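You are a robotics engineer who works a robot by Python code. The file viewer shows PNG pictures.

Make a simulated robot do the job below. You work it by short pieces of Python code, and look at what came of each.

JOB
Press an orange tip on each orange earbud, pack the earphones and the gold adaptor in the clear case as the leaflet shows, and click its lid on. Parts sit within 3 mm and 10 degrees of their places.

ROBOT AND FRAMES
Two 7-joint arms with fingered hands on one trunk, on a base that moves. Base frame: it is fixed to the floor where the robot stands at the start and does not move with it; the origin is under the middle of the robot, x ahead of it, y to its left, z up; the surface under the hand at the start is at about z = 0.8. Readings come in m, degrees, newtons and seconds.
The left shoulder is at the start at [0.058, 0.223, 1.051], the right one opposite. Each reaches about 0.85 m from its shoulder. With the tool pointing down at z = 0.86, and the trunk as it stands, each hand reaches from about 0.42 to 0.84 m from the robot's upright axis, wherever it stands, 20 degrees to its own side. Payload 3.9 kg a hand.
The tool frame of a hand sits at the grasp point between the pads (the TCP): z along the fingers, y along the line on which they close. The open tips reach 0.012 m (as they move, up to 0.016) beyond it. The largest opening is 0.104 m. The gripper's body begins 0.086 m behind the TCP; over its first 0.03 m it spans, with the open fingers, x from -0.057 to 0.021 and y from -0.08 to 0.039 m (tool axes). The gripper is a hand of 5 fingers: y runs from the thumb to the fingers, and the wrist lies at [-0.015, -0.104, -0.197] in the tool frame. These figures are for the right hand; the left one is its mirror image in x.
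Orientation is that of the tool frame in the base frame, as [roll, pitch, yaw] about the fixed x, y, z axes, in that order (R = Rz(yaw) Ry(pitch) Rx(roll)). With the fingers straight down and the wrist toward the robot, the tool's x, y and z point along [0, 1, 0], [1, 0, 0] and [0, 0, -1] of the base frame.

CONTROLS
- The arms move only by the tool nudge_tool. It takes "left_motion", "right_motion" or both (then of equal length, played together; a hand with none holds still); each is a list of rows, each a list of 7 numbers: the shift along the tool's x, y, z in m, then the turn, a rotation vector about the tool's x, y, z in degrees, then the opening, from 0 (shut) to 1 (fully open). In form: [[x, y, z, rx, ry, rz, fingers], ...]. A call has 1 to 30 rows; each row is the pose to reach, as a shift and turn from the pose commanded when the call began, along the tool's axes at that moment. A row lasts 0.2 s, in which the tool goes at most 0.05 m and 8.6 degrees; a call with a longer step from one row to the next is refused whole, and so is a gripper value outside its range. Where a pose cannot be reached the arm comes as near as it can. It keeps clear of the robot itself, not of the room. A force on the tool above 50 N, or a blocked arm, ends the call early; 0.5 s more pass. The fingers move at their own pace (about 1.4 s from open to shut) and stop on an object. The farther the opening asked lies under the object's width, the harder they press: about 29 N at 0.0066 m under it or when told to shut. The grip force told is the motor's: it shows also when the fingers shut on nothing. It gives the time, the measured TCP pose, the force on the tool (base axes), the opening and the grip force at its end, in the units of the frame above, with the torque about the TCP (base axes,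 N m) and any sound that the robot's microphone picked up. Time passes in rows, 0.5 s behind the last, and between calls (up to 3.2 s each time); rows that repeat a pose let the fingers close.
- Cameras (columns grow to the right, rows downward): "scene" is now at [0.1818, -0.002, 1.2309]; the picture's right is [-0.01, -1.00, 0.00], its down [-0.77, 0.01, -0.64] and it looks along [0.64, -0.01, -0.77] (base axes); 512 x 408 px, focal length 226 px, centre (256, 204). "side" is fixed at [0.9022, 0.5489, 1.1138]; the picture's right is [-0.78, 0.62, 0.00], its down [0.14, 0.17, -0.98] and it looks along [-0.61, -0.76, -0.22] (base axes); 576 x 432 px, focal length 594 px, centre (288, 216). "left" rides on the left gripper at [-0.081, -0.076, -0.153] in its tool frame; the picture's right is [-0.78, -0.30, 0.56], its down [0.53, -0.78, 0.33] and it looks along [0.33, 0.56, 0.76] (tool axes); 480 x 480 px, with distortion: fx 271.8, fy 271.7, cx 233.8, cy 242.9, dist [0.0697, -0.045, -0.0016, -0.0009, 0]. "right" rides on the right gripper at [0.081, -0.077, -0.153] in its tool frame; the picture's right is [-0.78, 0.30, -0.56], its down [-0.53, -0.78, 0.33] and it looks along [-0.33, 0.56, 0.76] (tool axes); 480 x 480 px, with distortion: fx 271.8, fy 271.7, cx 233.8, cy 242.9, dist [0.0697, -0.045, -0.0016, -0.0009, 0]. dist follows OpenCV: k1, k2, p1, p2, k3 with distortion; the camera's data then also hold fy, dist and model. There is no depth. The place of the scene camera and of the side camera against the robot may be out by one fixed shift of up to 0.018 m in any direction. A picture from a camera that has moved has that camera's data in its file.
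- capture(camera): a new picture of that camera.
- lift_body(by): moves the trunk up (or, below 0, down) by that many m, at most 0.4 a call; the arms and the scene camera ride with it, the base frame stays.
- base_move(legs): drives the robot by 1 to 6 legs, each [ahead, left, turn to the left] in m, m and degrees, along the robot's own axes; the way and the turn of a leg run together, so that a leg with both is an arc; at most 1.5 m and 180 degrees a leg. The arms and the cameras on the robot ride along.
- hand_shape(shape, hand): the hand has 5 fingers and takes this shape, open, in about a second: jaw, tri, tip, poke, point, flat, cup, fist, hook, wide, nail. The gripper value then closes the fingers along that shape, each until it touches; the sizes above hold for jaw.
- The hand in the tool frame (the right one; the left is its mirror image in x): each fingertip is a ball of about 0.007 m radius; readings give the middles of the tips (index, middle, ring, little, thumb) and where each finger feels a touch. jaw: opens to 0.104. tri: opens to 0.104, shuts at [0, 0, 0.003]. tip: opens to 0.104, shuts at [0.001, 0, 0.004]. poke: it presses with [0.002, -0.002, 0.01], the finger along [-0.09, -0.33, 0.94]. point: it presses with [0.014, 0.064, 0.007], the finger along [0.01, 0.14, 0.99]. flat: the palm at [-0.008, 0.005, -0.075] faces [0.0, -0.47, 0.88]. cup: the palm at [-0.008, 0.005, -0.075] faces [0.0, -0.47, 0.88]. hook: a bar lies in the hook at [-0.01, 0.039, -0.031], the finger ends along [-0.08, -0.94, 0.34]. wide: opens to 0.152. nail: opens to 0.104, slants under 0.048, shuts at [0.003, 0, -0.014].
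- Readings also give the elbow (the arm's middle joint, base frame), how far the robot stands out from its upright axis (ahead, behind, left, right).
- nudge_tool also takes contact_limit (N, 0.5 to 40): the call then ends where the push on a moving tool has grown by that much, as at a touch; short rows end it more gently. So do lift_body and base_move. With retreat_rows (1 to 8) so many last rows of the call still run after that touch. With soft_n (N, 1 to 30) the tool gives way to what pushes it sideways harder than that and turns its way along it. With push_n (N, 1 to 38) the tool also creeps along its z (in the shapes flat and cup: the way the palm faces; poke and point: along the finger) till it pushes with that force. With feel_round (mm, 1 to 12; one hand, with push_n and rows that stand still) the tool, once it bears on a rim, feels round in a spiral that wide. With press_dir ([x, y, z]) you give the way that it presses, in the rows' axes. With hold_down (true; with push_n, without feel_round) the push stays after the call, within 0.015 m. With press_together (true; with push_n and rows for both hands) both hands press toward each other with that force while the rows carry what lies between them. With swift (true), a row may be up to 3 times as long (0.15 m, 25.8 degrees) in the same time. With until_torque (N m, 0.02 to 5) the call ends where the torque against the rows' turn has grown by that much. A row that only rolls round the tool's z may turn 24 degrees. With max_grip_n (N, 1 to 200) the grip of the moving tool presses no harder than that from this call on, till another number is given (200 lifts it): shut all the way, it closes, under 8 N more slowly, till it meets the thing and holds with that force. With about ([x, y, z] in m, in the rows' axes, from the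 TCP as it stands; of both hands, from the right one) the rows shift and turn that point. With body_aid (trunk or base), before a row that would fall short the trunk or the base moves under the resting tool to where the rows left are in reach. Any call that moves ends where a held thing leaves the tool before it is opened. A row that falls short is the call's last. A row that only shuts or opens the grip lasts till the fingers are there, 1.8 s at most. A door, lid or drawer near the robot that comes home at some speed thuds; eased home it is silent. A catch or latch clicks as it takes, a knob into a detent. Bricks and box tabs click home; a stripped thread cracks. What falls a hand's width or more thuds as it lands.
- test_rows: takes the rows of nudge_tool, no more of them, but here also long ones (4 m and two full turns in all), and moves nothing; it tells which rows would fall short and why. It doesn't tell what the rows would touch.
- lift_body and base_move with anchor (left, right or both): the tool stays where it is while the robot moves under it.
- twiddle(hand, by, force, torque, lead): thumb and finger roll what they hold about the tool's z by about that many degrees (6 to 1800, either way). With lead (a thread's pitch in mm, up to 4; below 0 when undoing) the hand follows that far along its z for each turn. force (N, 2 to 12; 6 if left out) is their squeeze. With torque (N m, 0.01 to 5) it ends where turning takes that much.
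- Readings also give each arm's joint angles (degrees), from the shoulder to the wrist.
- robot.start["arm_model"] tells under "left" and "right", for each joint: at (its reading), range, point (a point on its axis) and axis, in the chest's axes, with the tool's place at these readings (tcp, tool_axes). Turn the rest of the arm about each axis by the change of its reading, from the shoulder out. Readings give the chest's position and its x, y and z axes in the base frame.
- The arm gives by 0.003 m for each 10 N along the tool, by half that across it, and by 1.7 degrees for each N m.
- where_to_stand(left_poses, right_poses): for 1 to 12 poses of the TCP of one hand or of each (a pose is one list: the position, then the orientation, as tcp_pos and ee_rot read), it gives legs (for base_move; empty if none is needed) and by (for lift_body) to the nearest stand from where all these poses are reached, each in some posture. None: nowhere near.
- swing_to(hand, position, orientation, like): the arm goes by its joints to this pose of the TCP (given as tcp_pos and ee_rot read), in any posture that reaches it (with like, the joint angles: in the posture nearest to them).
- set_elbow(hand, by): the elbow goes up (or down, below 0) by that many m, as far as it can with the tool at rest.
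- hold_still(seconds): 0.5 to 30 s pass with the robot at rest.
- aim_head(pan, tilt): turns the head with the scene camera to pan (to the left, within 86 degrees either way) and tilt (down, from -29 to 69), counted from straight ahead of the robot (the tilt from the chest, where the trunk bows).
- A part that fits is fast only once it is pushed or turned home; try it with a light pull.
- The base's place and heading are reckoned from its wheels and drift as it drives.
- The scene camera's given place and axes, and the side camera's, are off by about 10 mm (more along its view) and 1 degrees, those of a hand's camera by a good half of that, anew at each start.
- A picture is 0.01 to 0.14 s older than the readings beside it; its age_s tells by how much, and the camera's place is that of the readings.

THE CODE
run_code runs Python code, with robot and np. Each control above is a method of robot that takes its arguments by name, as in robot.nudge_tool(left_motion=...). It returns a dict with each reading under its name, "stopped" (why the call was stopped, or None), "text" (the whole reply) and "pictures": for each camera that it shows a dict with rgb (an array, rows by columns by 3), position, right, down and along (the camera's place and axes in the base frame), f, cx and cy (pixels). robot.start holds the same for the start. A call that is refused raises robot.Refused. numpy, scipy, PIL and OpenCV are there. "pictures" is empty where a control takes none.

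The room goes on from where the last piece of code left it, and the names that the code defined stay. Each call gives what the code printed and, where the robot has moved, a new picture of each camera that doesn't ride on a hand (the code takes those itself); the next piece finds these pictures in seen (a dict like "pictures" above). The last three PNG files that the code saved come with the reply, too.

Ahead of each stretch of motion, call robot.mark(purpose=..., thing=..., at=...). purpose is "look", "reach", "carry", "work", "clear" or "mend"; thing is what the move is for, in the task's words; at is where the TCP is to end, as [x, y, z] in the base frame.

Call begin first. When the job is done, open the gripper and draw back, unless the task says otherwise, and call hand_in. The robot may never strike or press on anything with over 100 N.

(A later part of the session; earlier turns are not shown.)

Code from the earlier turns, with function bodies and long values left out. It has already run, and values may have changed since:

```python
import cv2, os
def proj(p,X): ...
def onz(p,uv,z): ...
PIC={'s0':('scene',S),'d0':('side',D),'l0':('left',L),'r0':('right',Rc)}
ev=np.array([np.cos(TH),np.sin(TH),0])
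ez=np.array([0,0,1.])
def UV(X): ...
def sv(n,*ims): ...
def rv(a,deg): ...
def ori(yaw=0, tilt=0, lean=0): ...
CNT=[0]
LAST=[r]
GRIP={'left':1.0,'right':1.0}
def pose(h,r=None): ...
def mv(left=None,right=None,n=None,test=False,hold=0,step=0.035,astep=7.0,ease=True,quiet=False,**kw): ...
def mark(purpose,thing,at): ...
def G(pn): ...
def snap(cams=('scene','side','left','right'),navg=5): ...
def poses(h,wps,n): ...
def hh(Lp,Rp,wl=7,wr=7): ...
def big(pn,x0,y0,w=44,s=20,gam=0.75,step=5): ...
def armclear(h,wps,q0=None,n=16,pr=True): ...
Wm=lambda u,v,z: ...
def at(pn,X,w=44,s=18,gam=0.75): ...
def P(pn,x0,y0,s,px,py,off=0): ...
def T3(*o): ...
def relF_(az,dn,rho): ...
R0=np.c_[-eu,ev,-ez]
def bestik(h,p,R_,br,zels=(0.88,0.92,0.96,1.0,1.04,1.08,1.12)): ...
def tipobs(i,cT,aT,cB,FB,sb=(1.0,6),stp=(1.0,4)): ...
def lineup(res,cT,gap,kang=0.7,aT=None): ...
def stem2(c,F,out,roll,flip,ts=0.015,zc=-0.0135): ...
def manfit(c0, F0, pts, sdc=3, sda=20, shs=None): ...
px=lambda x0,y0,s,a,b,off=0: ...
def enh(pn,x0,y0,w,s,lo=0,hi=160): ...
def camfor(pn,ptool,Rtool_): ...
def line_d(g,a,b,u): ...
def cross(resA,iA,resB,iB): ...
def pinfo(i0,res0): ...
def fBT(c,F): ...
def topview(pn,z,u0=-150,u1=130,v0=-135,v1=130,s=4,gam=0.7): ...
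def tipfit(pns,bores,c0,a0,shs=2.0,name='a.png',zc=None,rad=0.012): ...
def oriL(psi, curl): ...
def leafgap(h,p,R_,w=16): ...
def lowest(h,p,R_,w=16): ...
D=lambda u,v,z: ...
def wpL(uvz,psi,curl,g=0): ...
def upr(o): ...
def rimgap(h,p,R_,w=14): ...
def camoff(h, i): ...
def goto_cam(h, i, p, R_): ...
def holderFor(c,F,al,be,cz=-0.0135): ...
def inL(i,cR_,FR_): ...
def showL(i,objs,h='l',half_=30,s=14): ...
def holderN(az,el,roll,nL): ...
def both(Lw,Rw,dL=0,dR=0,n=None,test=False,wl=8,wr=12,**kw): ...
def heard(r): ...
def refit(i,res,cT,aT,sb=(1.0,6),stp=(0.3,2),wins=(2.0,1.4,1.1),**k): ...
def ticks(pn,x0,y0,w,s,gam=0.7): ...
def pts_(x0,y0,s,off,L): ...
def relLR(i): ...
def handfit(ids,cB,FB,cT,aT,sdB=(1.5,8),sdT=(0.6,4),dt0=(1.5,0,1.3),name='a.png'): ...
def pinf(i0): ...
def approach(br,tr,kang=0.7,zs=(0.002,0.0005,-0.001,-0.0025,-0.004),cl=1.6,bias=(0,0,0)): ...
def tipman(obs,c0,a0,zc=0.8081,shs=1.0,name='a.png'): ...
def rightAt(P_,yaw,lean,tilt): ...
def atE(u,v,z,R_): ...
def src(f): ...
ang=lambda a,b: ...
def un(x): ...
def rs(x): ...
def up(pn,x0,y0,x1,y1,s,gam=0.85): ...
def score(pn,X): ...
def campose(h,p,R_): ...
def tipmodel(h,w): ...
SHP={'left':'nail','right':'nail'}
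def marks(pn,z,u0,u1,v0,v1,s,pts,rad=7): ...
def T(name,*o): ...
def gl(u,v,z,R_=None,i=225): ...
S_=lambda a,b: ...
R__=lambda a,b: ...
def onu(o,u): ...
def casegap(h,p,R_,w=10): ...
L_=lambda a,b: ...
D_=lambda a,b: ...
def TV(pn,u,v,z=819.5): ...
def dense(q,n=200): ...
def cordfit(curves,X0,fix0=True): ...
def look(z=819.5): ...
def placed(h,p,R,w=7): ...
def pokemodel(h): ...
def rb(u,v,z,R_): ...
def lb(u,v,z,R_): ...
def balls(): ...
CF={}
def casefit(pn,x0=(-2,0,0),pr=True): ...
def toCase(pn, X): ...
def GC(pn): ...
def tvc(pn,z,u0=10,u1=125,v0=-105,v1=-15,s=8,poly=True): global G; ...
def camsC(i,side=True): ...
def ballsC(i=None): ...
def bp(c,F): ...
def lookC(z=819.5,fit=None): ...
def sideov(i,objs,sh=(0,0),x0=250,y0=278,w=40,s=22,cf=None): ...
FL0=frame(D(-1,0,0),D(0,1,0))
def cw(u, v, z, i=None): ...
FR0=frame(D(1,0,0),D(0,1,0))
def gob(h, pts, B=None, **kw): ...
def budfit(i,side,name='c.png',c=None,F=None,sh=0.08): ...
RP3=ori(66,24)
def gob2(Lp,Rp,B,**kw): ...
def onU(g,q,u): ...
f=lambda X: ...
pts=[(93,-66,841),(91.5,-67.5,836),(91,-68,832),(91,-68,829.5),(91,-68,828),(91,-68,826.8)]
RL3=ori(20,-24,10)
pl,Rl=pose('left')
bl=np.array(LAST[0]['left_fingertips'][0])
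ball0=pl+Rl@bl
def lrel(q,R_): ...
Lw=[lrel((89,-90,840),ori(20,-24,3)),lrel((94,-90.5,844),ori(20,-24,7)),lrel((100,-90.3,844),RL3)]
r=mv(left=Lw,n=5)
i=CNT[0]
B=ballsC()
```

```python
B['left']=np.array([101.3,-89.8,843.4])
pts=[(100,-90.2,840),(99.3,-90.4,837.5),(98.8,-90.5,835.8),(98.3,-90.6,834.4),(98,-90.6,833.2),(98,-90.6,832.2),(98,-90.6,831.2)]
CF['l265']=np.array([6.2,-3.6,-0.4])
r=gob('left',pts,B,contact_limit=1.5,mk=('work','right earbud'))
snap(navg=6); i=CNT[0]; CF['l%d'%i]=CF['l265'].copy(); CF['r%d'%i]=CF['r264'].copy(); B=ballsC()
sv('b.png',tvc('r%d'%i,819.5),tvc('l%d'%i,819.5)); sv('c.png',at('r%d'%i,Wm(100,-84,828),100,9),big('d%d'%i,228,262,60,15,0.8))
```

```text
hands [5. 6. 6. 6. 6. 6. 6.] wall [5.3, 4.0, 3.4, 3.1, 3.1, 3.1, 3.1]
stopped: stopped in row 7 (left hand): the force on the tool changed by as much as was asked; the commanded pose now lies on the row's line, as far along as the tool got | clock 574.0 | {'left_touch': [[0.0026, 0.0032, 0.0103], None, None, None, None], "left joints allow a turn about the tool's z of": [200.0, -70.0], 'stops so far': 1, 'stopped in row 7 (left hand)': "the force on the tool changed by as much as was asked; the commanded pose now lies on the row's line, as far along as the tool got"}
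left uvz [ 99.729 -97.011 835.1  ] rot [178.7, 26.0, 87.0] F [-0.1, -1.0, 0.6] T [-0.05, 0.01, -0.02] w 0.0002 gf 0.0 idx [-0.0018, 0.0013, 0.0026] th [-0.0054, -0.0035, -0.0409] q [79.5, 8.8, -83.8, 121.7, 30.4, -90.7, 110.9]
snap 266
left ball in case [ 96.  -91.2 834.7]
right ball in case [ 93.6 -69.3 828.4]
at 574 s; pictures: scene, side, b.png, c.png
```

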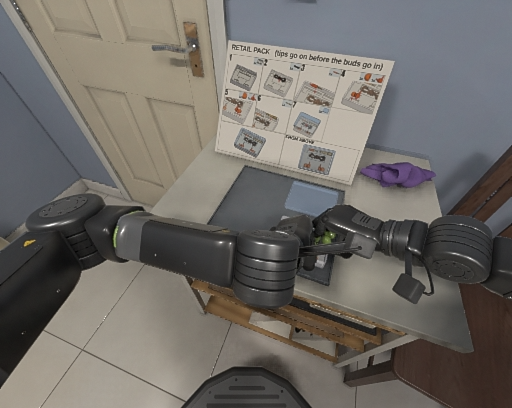

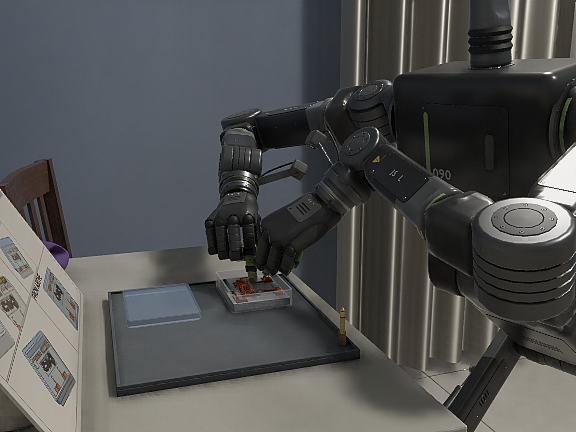

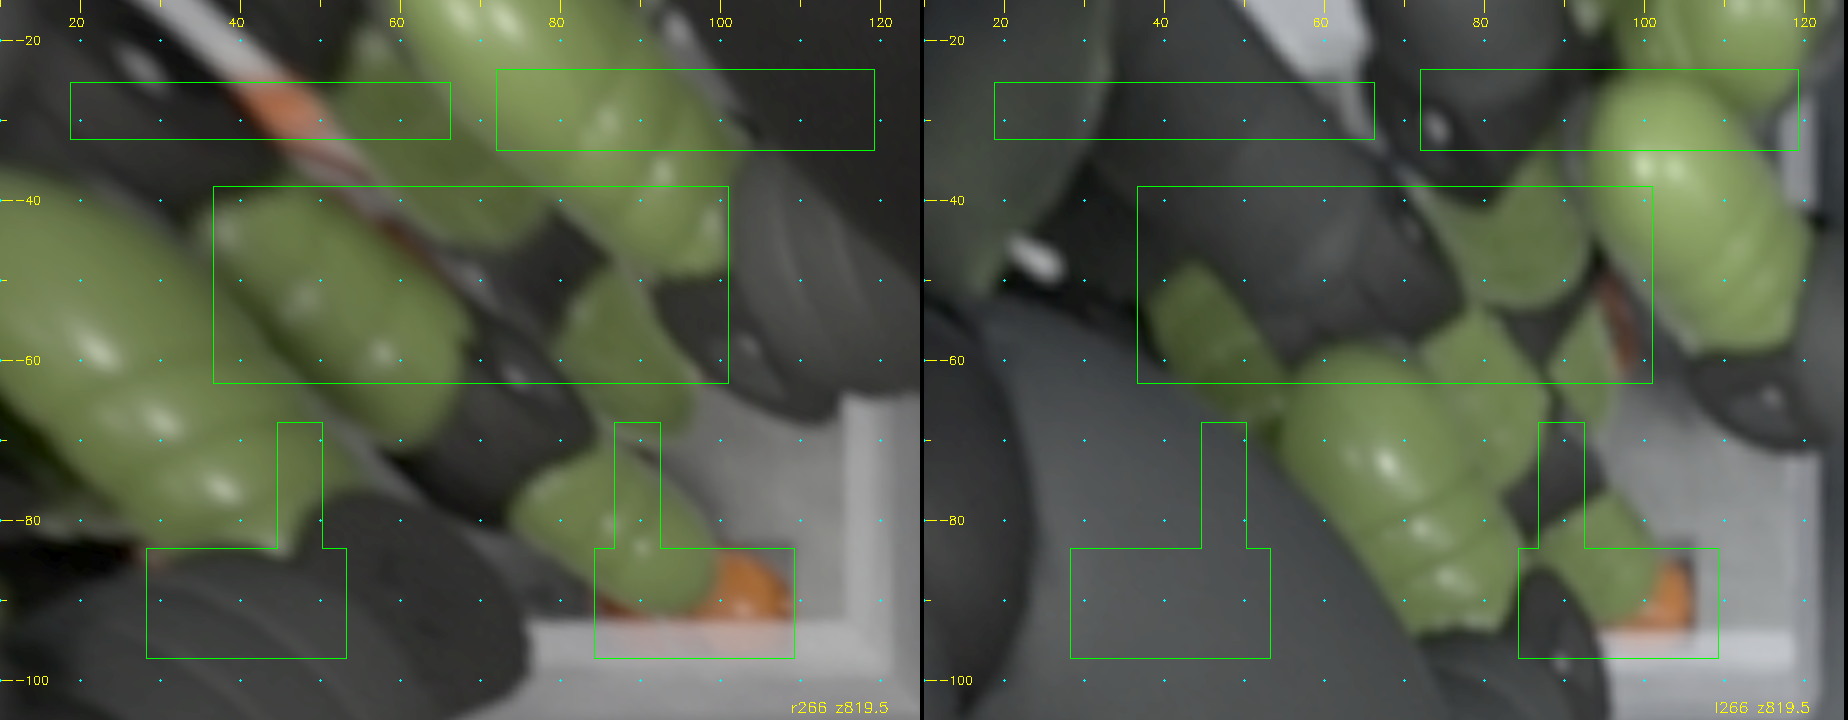

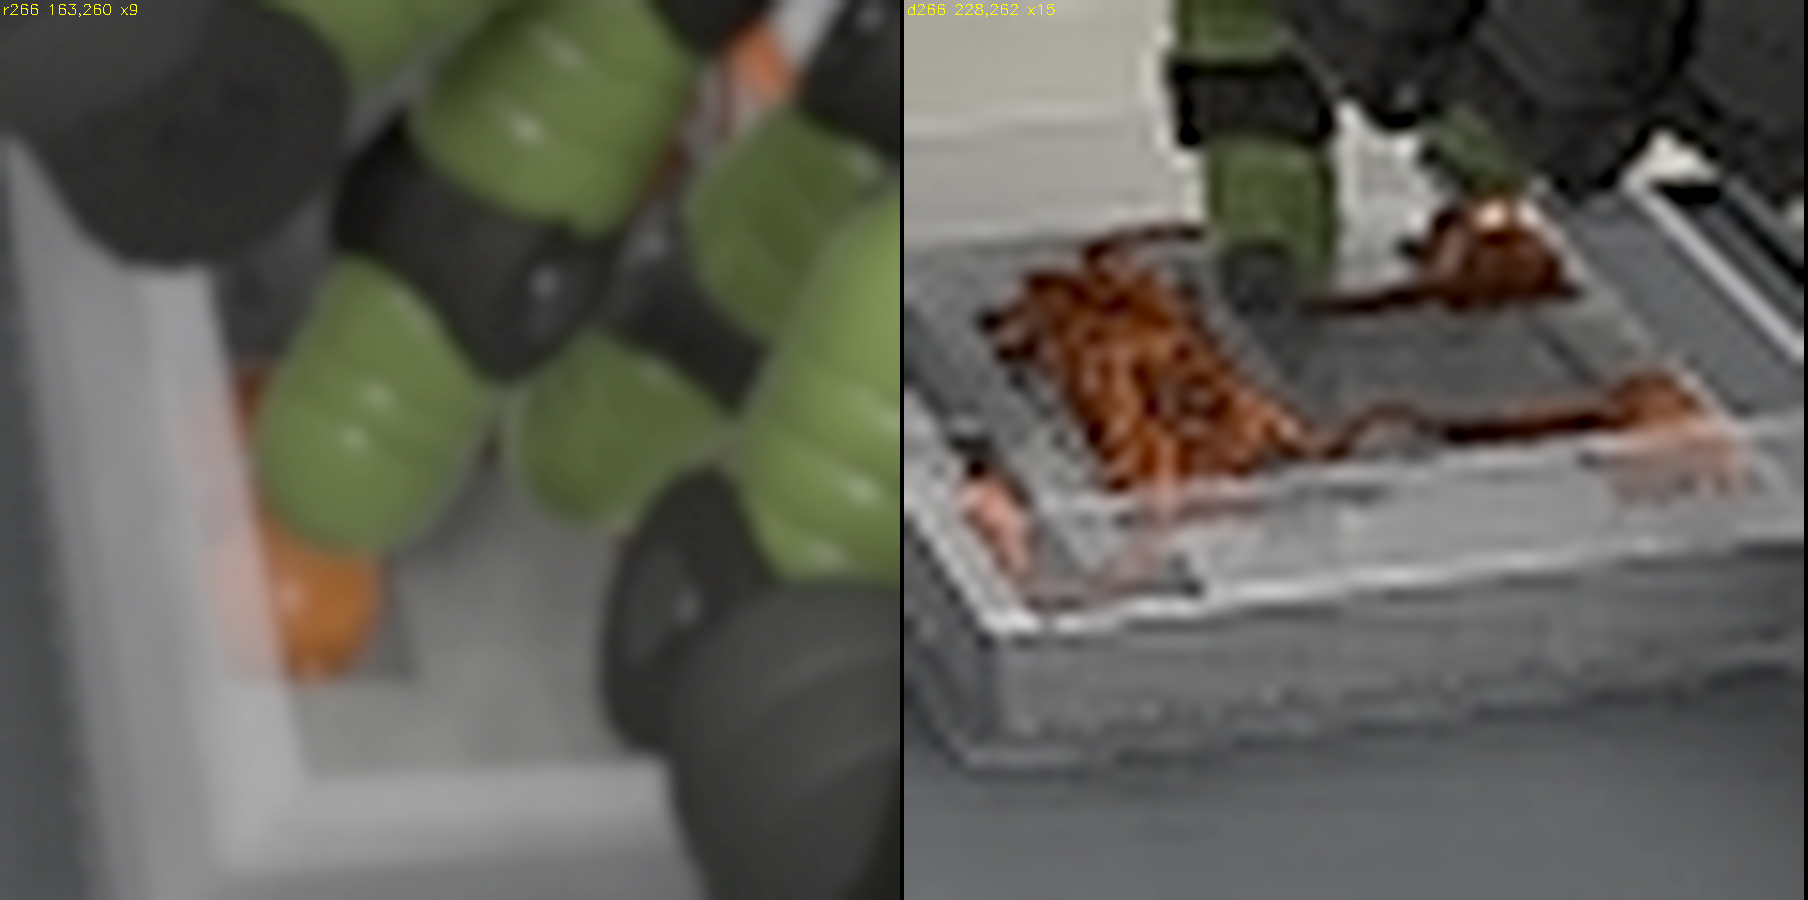

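```python
pl,_=pose('left'); pr_,_=pose('right')
CF['l266']=np.array([3.6,-2.5,-0.4]); CF['r266']=np.array([3.2,-2.7,-0.2])
Lw=[(pl+D(0,0,4),RL3,1.0),(pl+D(-7,-2,18),RL3,1.0),lb(*cw(30,-88,870),ori(10,-20))]
Rw=[(pr_+D(0,0,4),RP3,1.0),(pr_+D(5,3,18),RP3,1.0),rb(*cw(128,-50,875),ori(76,20))]
both(Lw,Rw,n=8,test=True)
mark('clear','right earbud',Rw[-1][0])
r=both(Lw,Rw,n=8)
B=lookC(); i=CNT[0]
cL,FL=budfit(i,'L',None); cR,FR=budfit(i,'R',None)
cf=(CF['l%d'%i]+CF['r%d'%i])/2
sv('c.png',sideov(i,[(Wm(47.5,-90.5,819),FL0),(Wm(89.7,-90.5,819),FR0)],(-0.55,0.15),250,268,44,20,cf=cf),big('d%d'%i,250,268,44,20,0.8))
```

```text
8 hands [9, 15, 21, 34, 49, 65, 78, 87] Lindex-Rindex
env [-6, 1, 8, 14, 20, 24, 27, 30]
every row is in reach
stopped: None | clock 576.1 | {"left joints allow a turn about the tool's z of": [240.0, -90.0], "right joints allow a turn about the tool's z of": [50.0, -190.0], 'stops so far': 1}
left uvz [ 29.514 -91.686 873.9  ] rot [-176.9, 19.8, 79.8] F [0.8, -0.3, -0.9] T [0.01, 0.0, 0.01] w 0.0002 gf 0.1 idx [-0.0018, 0.0013, 0.0026] th [-0.0054, -0.0035, -0.0409] q [85.9, 20.3, -75.3, 121.8, 50.4, -85.3, 91.8]
right uvz [134.305 -51.02  878.   ] rot [160.3, -4.7, 146.2] F [0.1, -0.1, -0.4] T [0.02, -0.01, 0.02] w 0.0 gf 0.1 idx [0.0029, -0.0002, 0.0033] th [0.0054, -0.0027, -0.042] q [70.3, 80.3, -63.6, 128.3, 102.3, -36.3, -15.6]
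snap 267
l267 case du,dv,turn [ 2.66 -1.15 -0.27] score 241
r267 case du,dv,turn [ 4.15 -0.29  0.05] score 165
left ball in case [ 29.7 -88.7 872.2]
right ball in case [128.2 -53.5 875.1]
  fit [ 48.6 -92.6 822.4] [[-0.99, 0.03, -0.12], [0.03, 1.0, -0.01]]
  shifts [-0. -0. -0.  0.]
   17.3 0 [ 31.4 -92.1 820.3]
   12 0 [ 36.7 -92.3 821. ]
   0 0 [ 48.6 -92.6 822.4]
   -5.3 0 [ 53.8 -92.7 823.1]
   0 18.5 [ 49.1 -74.1 822.3]
  fit [ 90.9 -92.6 821.2] [[0.99, -0.0, 0.11], [-0.01, 1.0, 0.09]]
  shifts [0. 0. 0. 0.]
   17.3 0 [108.1 -92.6 823.1]
   12 0 [102.8 -92.6 822.5]
   0 0 [ 90.9 -92.6 821.2]
   -5.3 0 [ 85.7 -92.6 820.6]
   0 18.5 [ 90.8 -74.2 822.9]
at 576 s; pictures: scene, side, a.png, b.png, c.png
```

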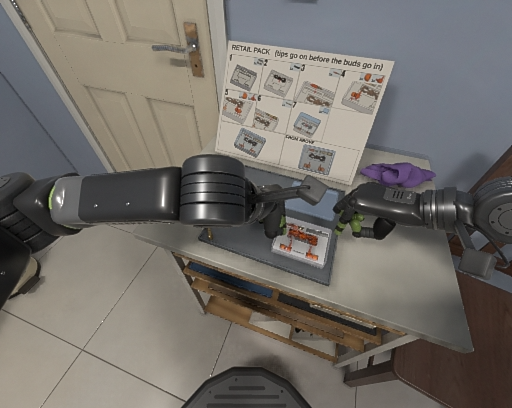

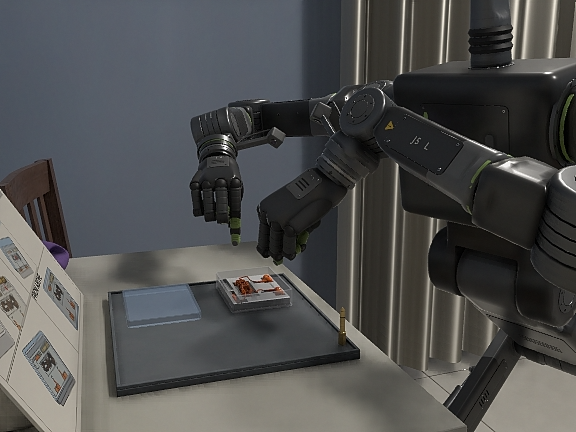

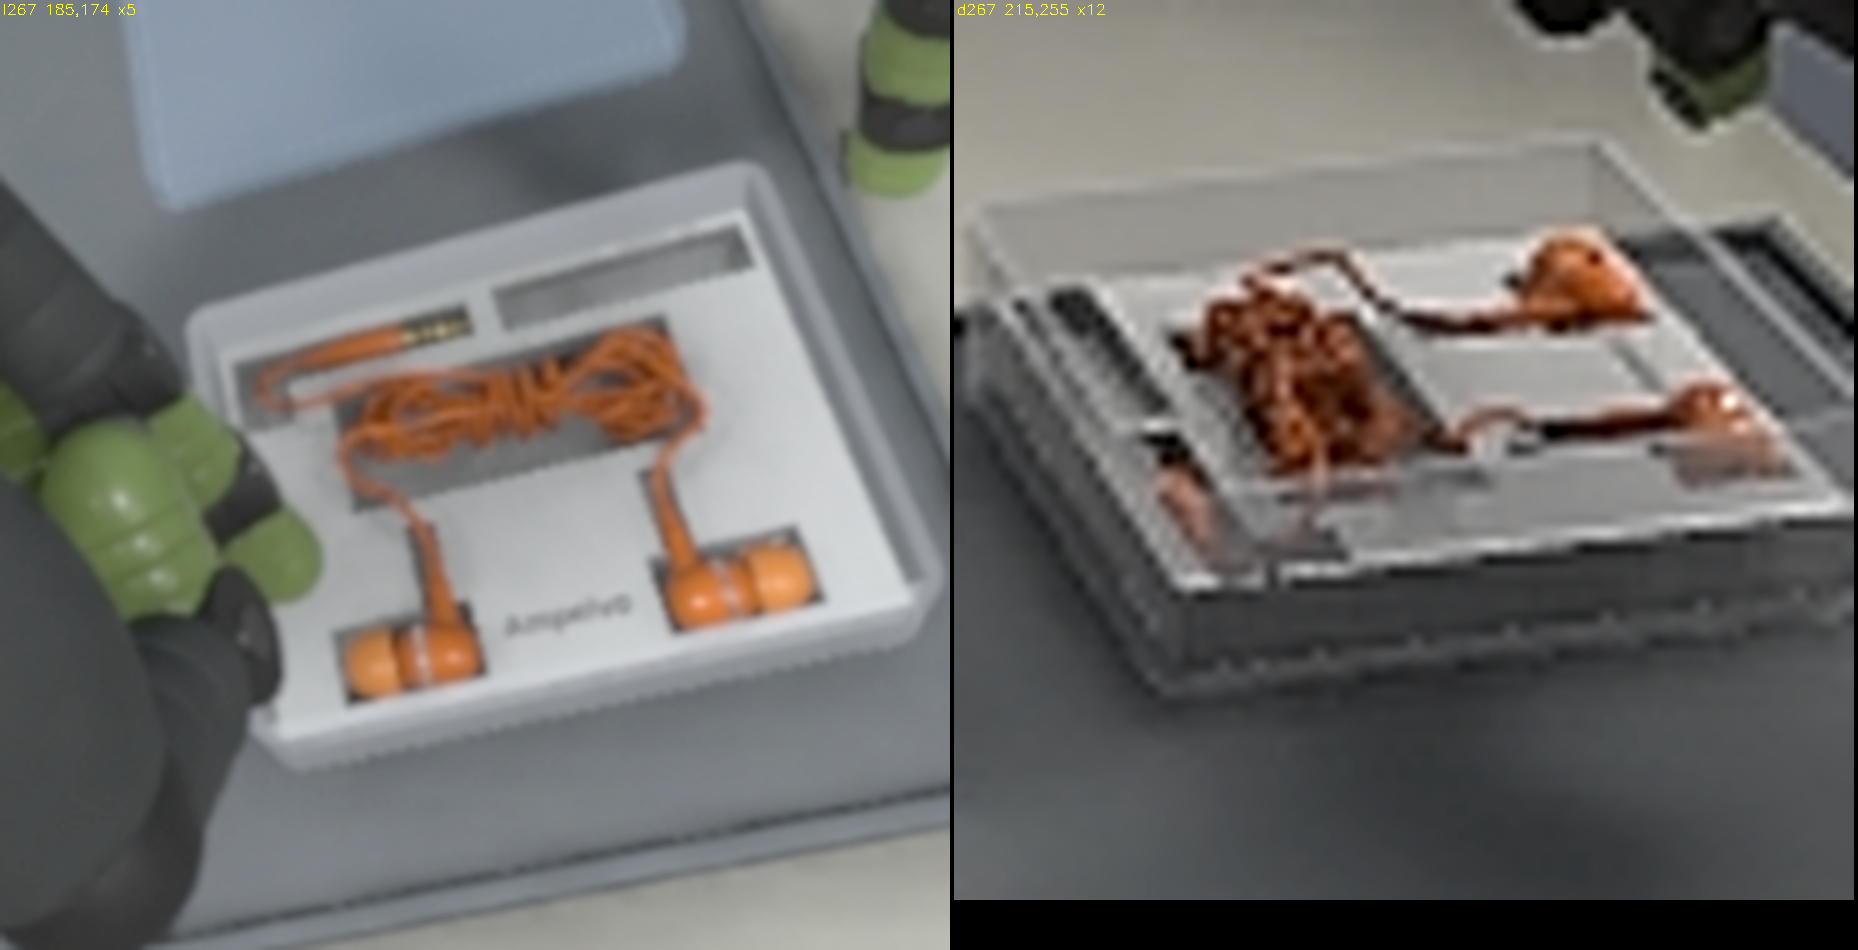

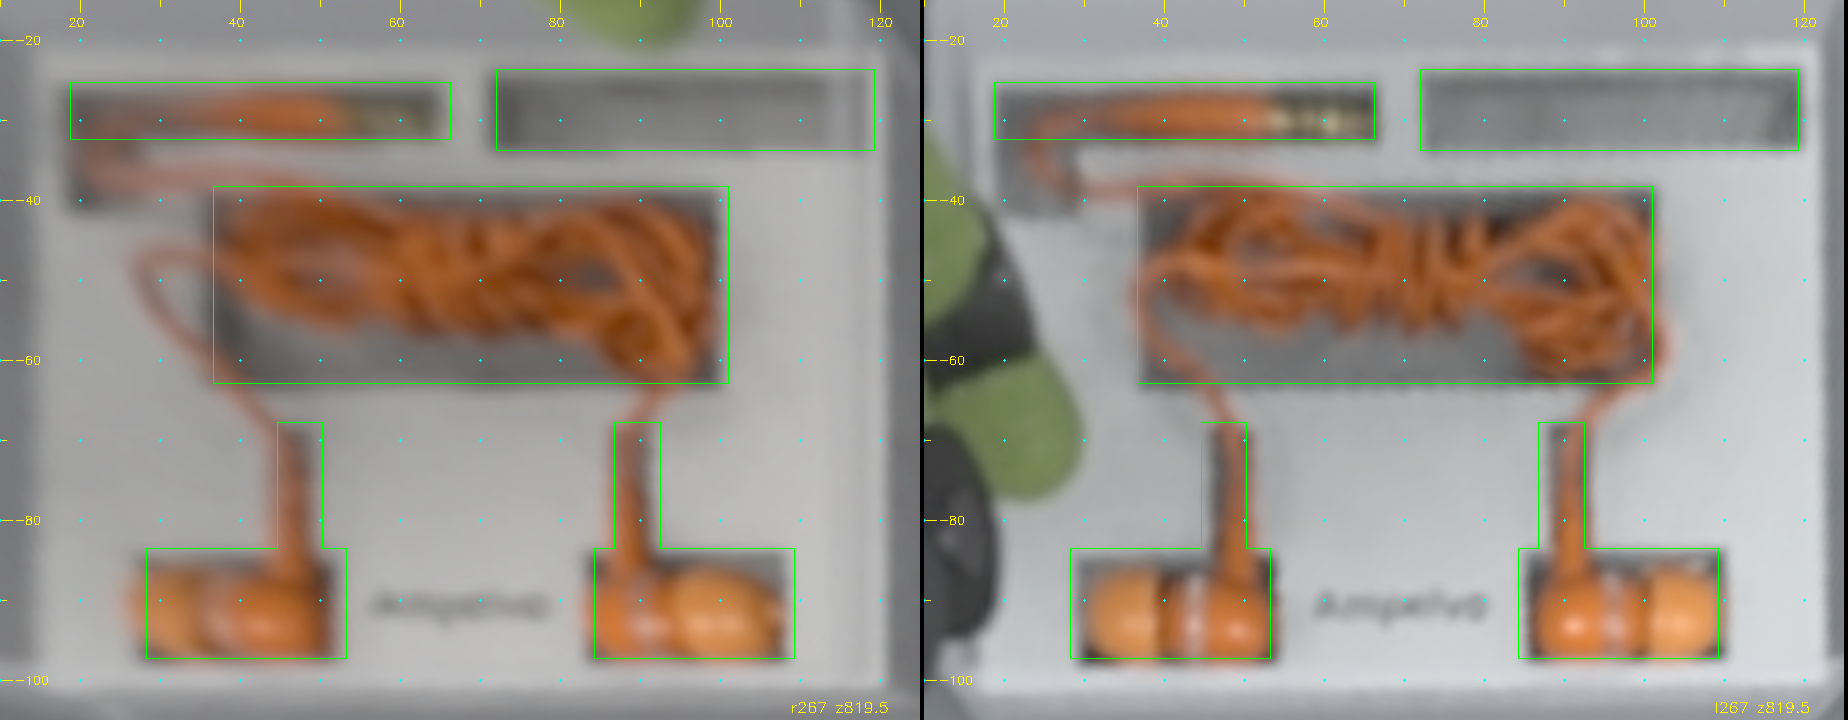

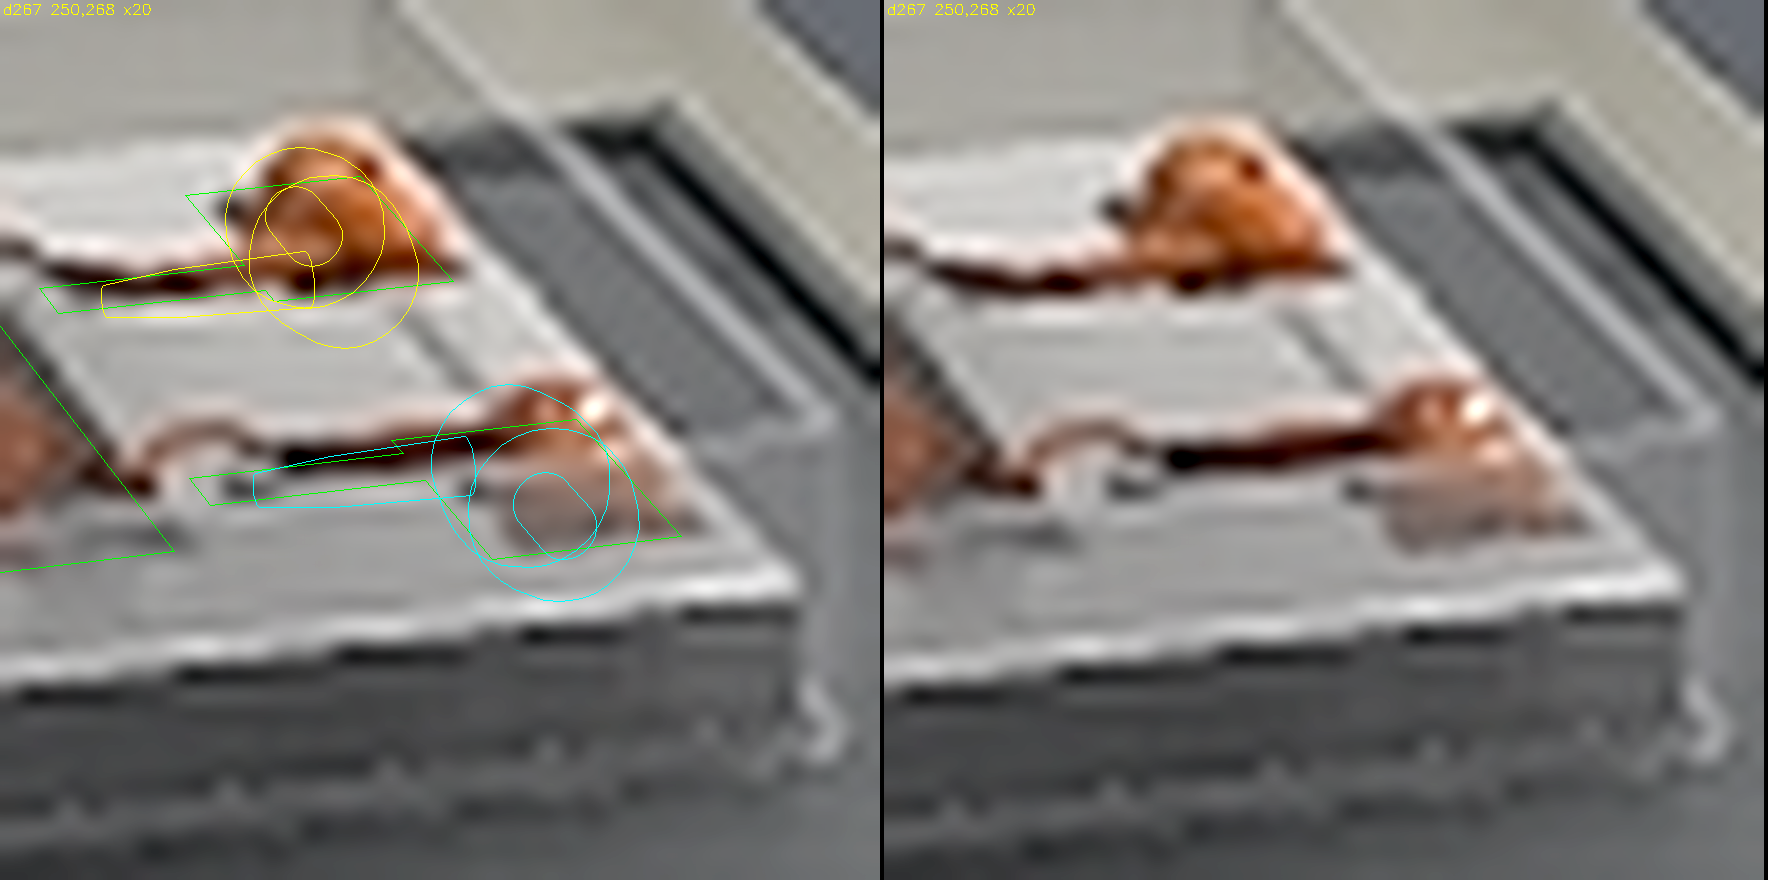

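```python
i=267; Xa=Wm(-118,-124,830)
sv('a.png',at('d%d'%i,Xa,56,16),at('s%d'%i,Xa,44,20))
sv('b.png',cv2.resize(PIC['l%d'%i][1]['rgb'],None,fx=2,fy=2,interpolation=cv2.INTER_CUBIC),at('l235',Xa,90,10))
print(proj(G('d%d'%i),Xa),proj(G('s%d'%i),Xa),proj(G('l235'),Xa),proj(G('l%d'%i),Xa),proj(G('r%d'%i),Xa))
```

```text
[[342.775 326.596]] [[209.033 232.738]] [[102.851 429.638]] [[ 86.36  379.139]] [[142.84  136.565]]
at 576 s; pictures: a.png, b.png
```

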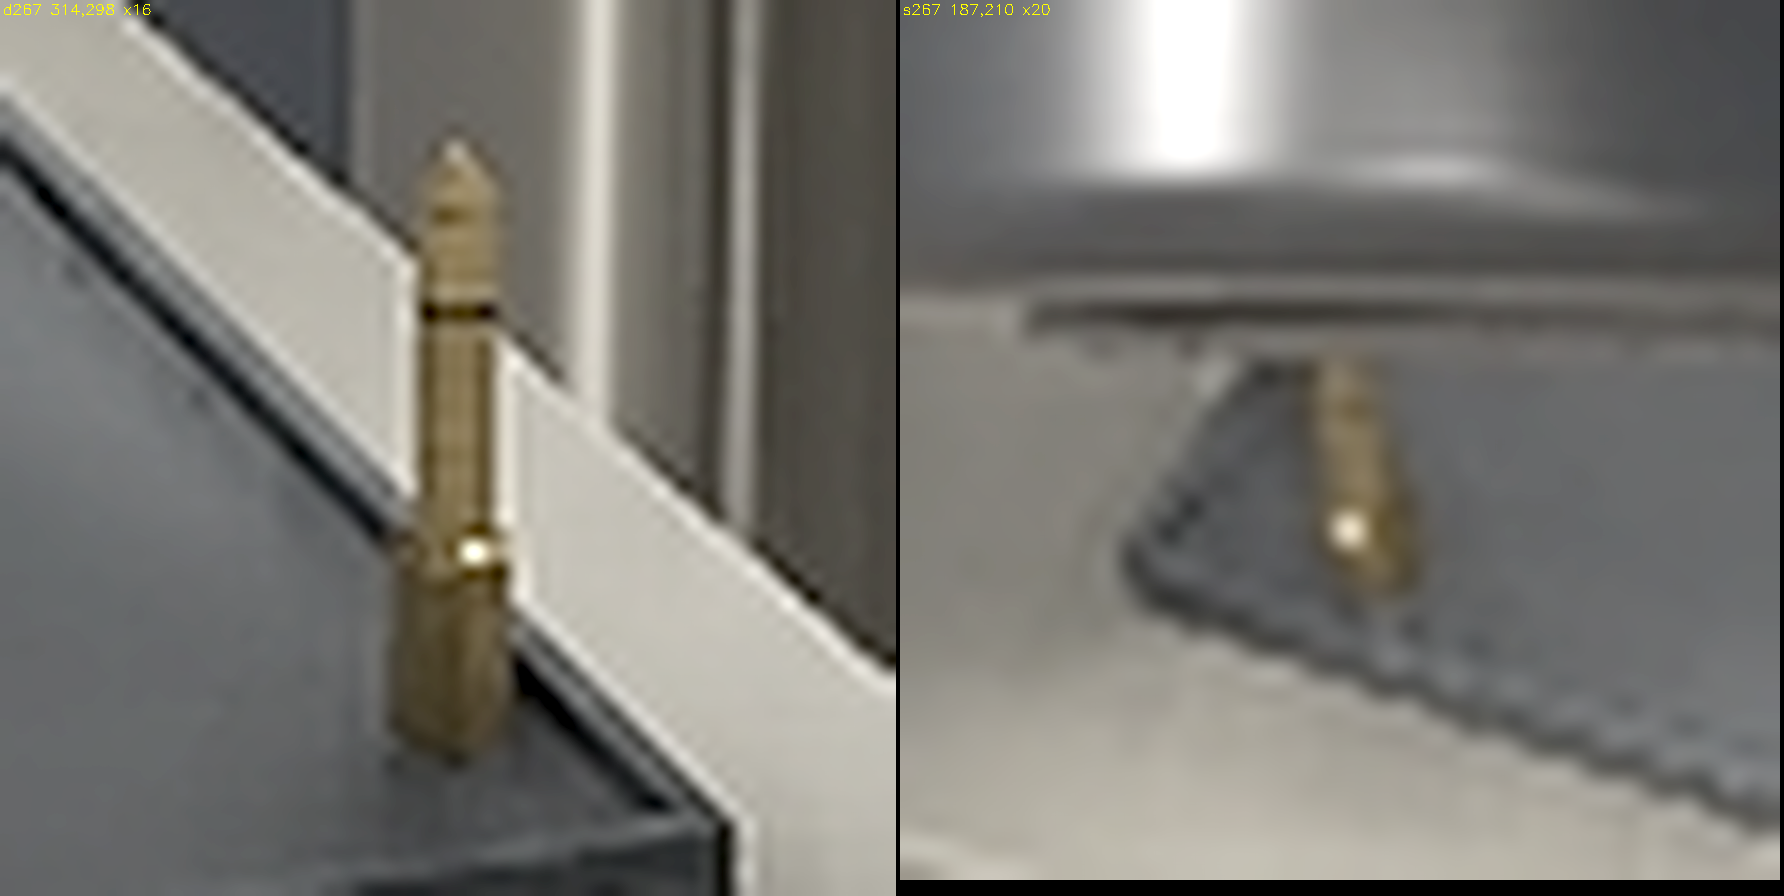

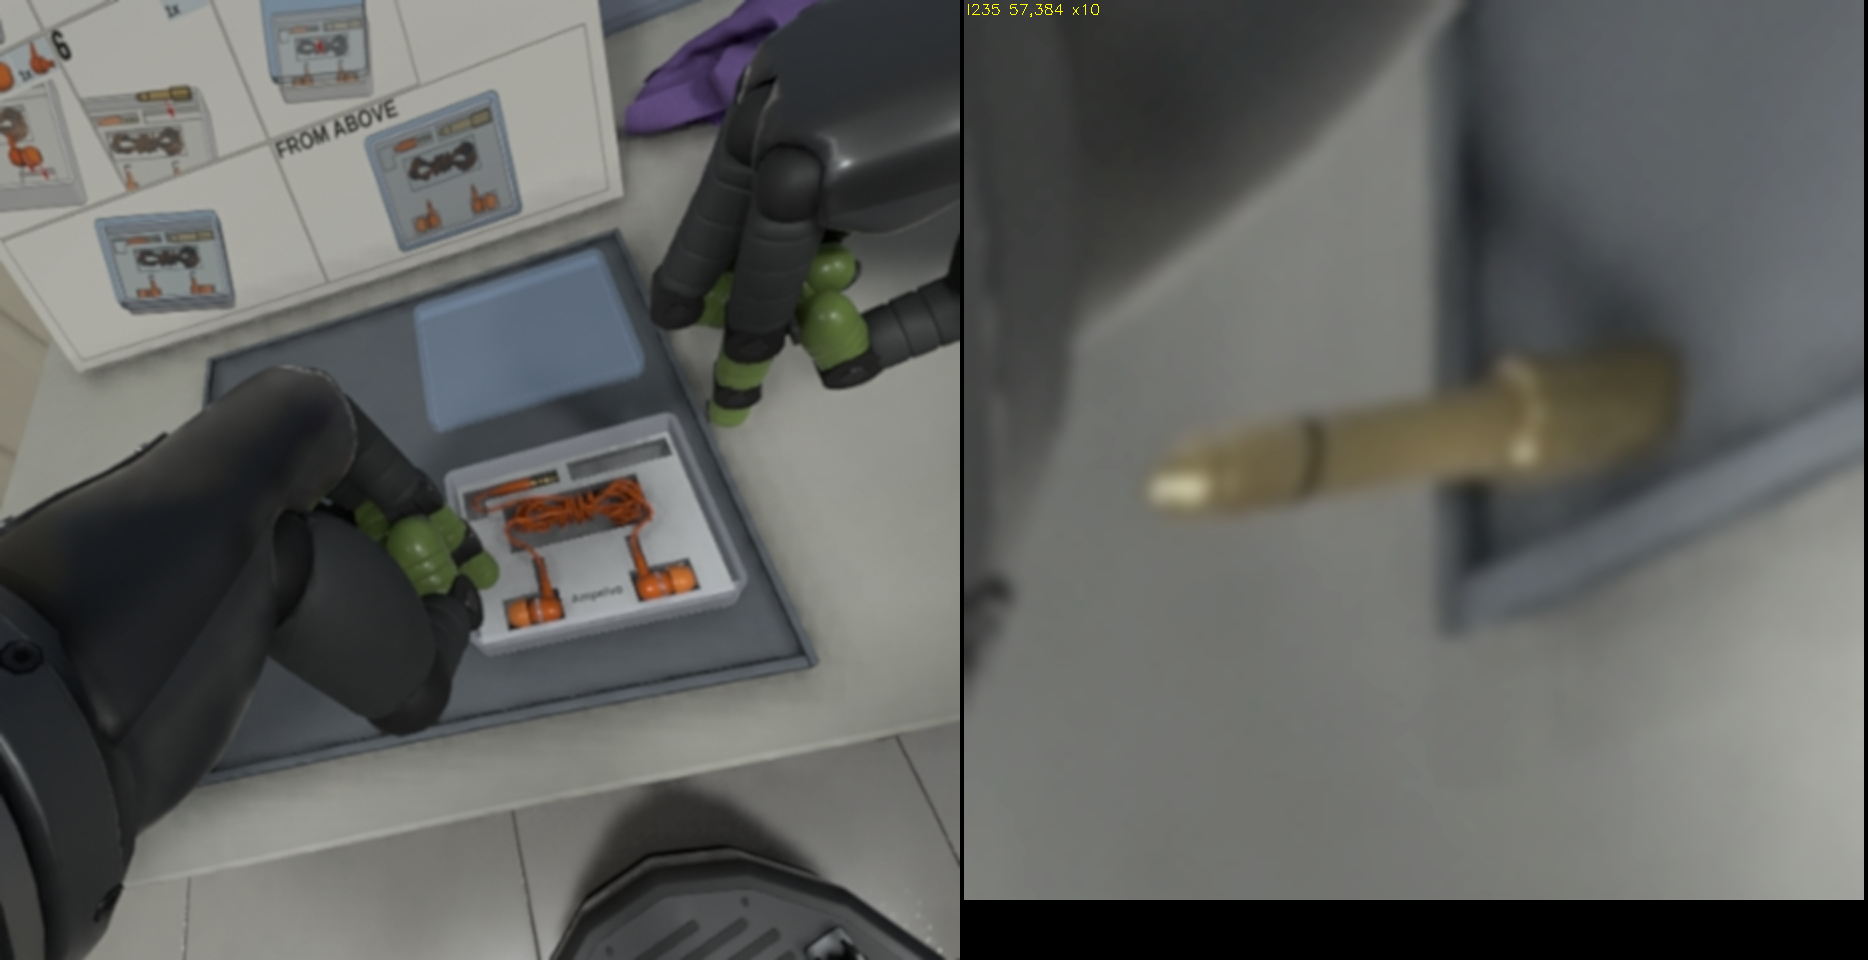

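```python
Xt=T3(P('d267',314,298,16,456,143),P('l235',57,384,10,1150,492,964))
Xs=T3(P('d267',314,298,16,452,550),P('l235',57,384,10,1505,418,964))
Xr=T3(P('d267',314,298,16,458,305),P('l235',57,384,10,1292,463,964))
print('foot',UV(onz(P('d267',314,298,16,450,738),0.8081))*1000 if False else '')
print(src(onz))
SHP['left']='tip'
def TCPat(X,R_,zoff=3.6): return X-R_@np.array([0,0,zoff/1000])
Xg=Wm(-118,-124,845.5)
for psi in (0,-20,-40,-60,-80):
  for t1 in (30,35):
    R1=rv(ez,psi)@rv(ev,t1)@R0
    pre=(TCPat(Xg,R1)-R1[:,2]*0.035,R1,0.2); g=(TCPat(Xg,R1),R1,0.2)
    a=armclear('left',[pre,g],pr=False); print(psi,t1,int(a[0]),int(a[1]),np.round(a[2][-1][0]),'low',min(v[2] for v in lowest('left',g[0],R1,20).values()))
R2=ori(0,-24,6); w=(TCPat(Wm(*cw(83,-28.7,838.5)),R2),R2,0)
armclear('left',[w]); print(casegap('left',w[0]-D(3.4,-0.7,0),R2,6.4),hh(w[:2],pose('right'),6.4),lowest('left',w[0],R2,6.4))
```

```text
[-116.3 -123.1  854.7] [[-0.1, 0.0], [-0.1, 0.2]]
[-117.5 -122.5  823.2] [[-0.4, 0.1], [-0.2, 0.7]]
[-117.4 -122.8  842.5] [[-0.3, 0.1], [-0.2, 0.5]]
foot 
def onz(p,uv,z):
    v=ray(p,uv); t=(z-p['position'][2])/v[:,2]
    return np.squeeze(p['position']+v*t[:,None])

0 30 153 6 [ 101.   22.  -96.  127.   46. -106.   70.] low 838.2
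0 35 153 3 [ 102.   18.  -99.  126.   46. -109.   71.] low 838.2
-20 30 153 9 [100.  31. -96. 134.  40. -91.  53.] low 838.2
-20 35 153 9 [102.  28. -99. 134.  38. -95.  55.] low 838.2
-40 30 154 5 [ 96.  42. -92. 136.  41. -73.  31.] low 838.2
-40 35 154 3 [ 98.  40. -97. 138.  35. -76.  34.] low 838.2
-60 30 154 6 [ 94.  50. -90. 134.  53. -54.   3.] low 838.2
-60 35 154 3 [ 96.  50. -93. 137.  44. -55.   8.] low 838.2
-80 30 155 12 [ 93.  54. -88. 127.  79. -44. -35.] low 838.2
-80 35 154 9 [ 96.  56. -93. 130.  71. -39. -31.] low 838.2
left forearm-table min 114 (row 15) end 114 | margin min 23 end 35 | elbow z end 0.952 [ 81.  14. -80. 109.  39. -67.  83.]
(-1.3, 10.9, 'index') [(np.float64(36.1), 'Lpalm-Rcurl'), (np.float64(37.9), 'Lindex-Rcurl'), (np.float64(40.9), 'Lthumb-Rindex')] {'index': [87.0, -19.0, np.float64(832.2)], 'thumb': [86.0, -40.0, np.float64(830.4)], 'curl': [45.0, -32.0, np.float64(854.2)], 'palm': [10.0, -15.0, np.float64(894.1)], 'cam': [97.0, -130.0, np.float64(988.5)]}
at 576 s; pictures: none, as the robot has not moved
```

```python
Xg=Wm(-117.2,-122.8,846.1)
for psi in (10,0,-10,-20,-30,-60,-80,-95):
  for t1 in (22,):
    R1=rv(ez,psi)@rv(ev,t1)@R0
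    pre=(TCPat(Xg,R1)-R1[:,2]*0.035,R1,0.2); g=(TCPat(Xg,R1),R1,0.2)
    a=armclear('left',[pre,g],pr=False); print(psi,t1,int(a[0]),int(a[1]),int(a[2][-1][3]),np.round(a[2][-1][0]),'cam',(UV(g[0]+R1@np.array([-.081,-.076,-.153]))*1000).round())
R2=ori(0,-35,5); w=(TCPat(Wm(*cw(83,-28.7,838.5)),R2),R2,0)
armclear('left',[w]); print(casegap('left',w[0]-D(3.4,-0.7,0),R2,6.4),hh(w[:2],pose('right'),6.4),lowest('left',w[0],R2,6.4))
print([ (j['range']) for j in robot.start['arm_model']['left']['joints']] if 'joints' in robot.start['arm_model']['left'] else robot.start['arm_model']['left'].keys())
```

```text
10 22 152 5 7 [  99.   23.  -92.  125.   49. -107.   78.] cam [  28. -174.  961.]
0 22 153 11 14 [  98.   27.  -92.  128.   47. -101.   69.] cam [  17. -199.  961.]
-10 22 153 13 13 [ 98.  31. -91. 131.  45. -94.  60.] cam [   1. -221.  961.]
-20 22 153 11 11 [ 96.  36. -90. 132.  45. -86.  50.] cam [ -17. -240.  961.]
-30 22 153 9 10 [ 95.  40. -88. 133.  47. -77.  39.] cam [ -39. -256.  961.]
-60 22 154 12 15 [ 92.  50. -84. 129.  66. -55.  -3.] cam [-116. -277.  961.]
-80 22 154 17 22 [ 90.  51. -81. 122.  89. -52. -39.] cam [-169. -268.  961.]
-95 22 155 18 28 [ 87.  49. -77. 115. 103. -59. -63.] cam [-205. -249.  961.]
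left forearm-table min 101 (row 15) end 101 | margin min 23 end 34 | elbow z end 0.926 [ 76.  18. -76. 109.  41. -57.  82.]
(-1.4, 11.1, 'index') [(np.float64(44.5), 'Lthumb-Rindex'), (np.float64(49.8), 'Lindex-Rcurl'), (np.float64(52.1), 'Lpalm-Rcurl')] {'index': [87.0, -19.0, np.float64(832.1)], 'thumb': [86.0, -40.0, np.float64(830.6)], 'curl': [21.0, 1.0, np.float64(845.7)], 'palm': [-2.0, -12.0, np.float64(878.0)], 'cam': [61.0, -127.0, np.float64(988.9)]}
dict_keys(['at', 'range', 'point', 'axis', 'slides', 'tcp', 'tool_axes'])
at 576 s; pictures: none, as the robot has not moved
```

```python
R1=rv(ez,-5)@rv(ev,22)@R0
pre=(TCPat(Xg,R1)-R1[:,2]*0.032,R1,0.2)
mark('reach','gold adaptor',pre[0])
r=robot.hand_shape(shape='tip',hand='left'); LAST[0]=r; SHP['left']='tip'; GRIP['left']=1.0; heard(r)
Lw=[(Wm(-40,-108,888),ori(2,0),0.45),pre]
armclear('left',Lw); print([round(min(v[2] for v in lowest('left',*q,50).values())) for q in poses('left',Lw,8)])
r=mv(left=Lw); heard(r)
snap(navg=6); i=CNT[0]
sv('a.png',at('l%d'%i,Xg,120,8),at('d%d'%i,Xg+D(0,0,5),90,10))
```

```text
left forearm-table min 152 (row 0) end 221 | margin min 14 end 14 | elbow z end 1.057 [ 101.   27.  -88.  129.   51. -100.   65.]
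[864, 868, 873, 877, 874, 872, 870, 868]
stopped: None | clock 579.4 | {"left joints allow a turn about the tool's z of": [230.0, -110.0], 'stops so far': 1}
left uvz [-104.335 -124.197  877.9  ] rot [-179.5, -22.4, 63.9] F [-0.4, 0.4, 0.1] T [0.01, -0.01, 0.0] w 0.0244 gf 0.1 idx [-0.0008, 0.0186, 0.0038] th [0.0, -0.0201, 0.0024] q [100.6, 27.0, -87.2, 129.4, 51.4, -100.5, 64.3]
snap 268
at 579 s; pictures: scene, side, a.png
```

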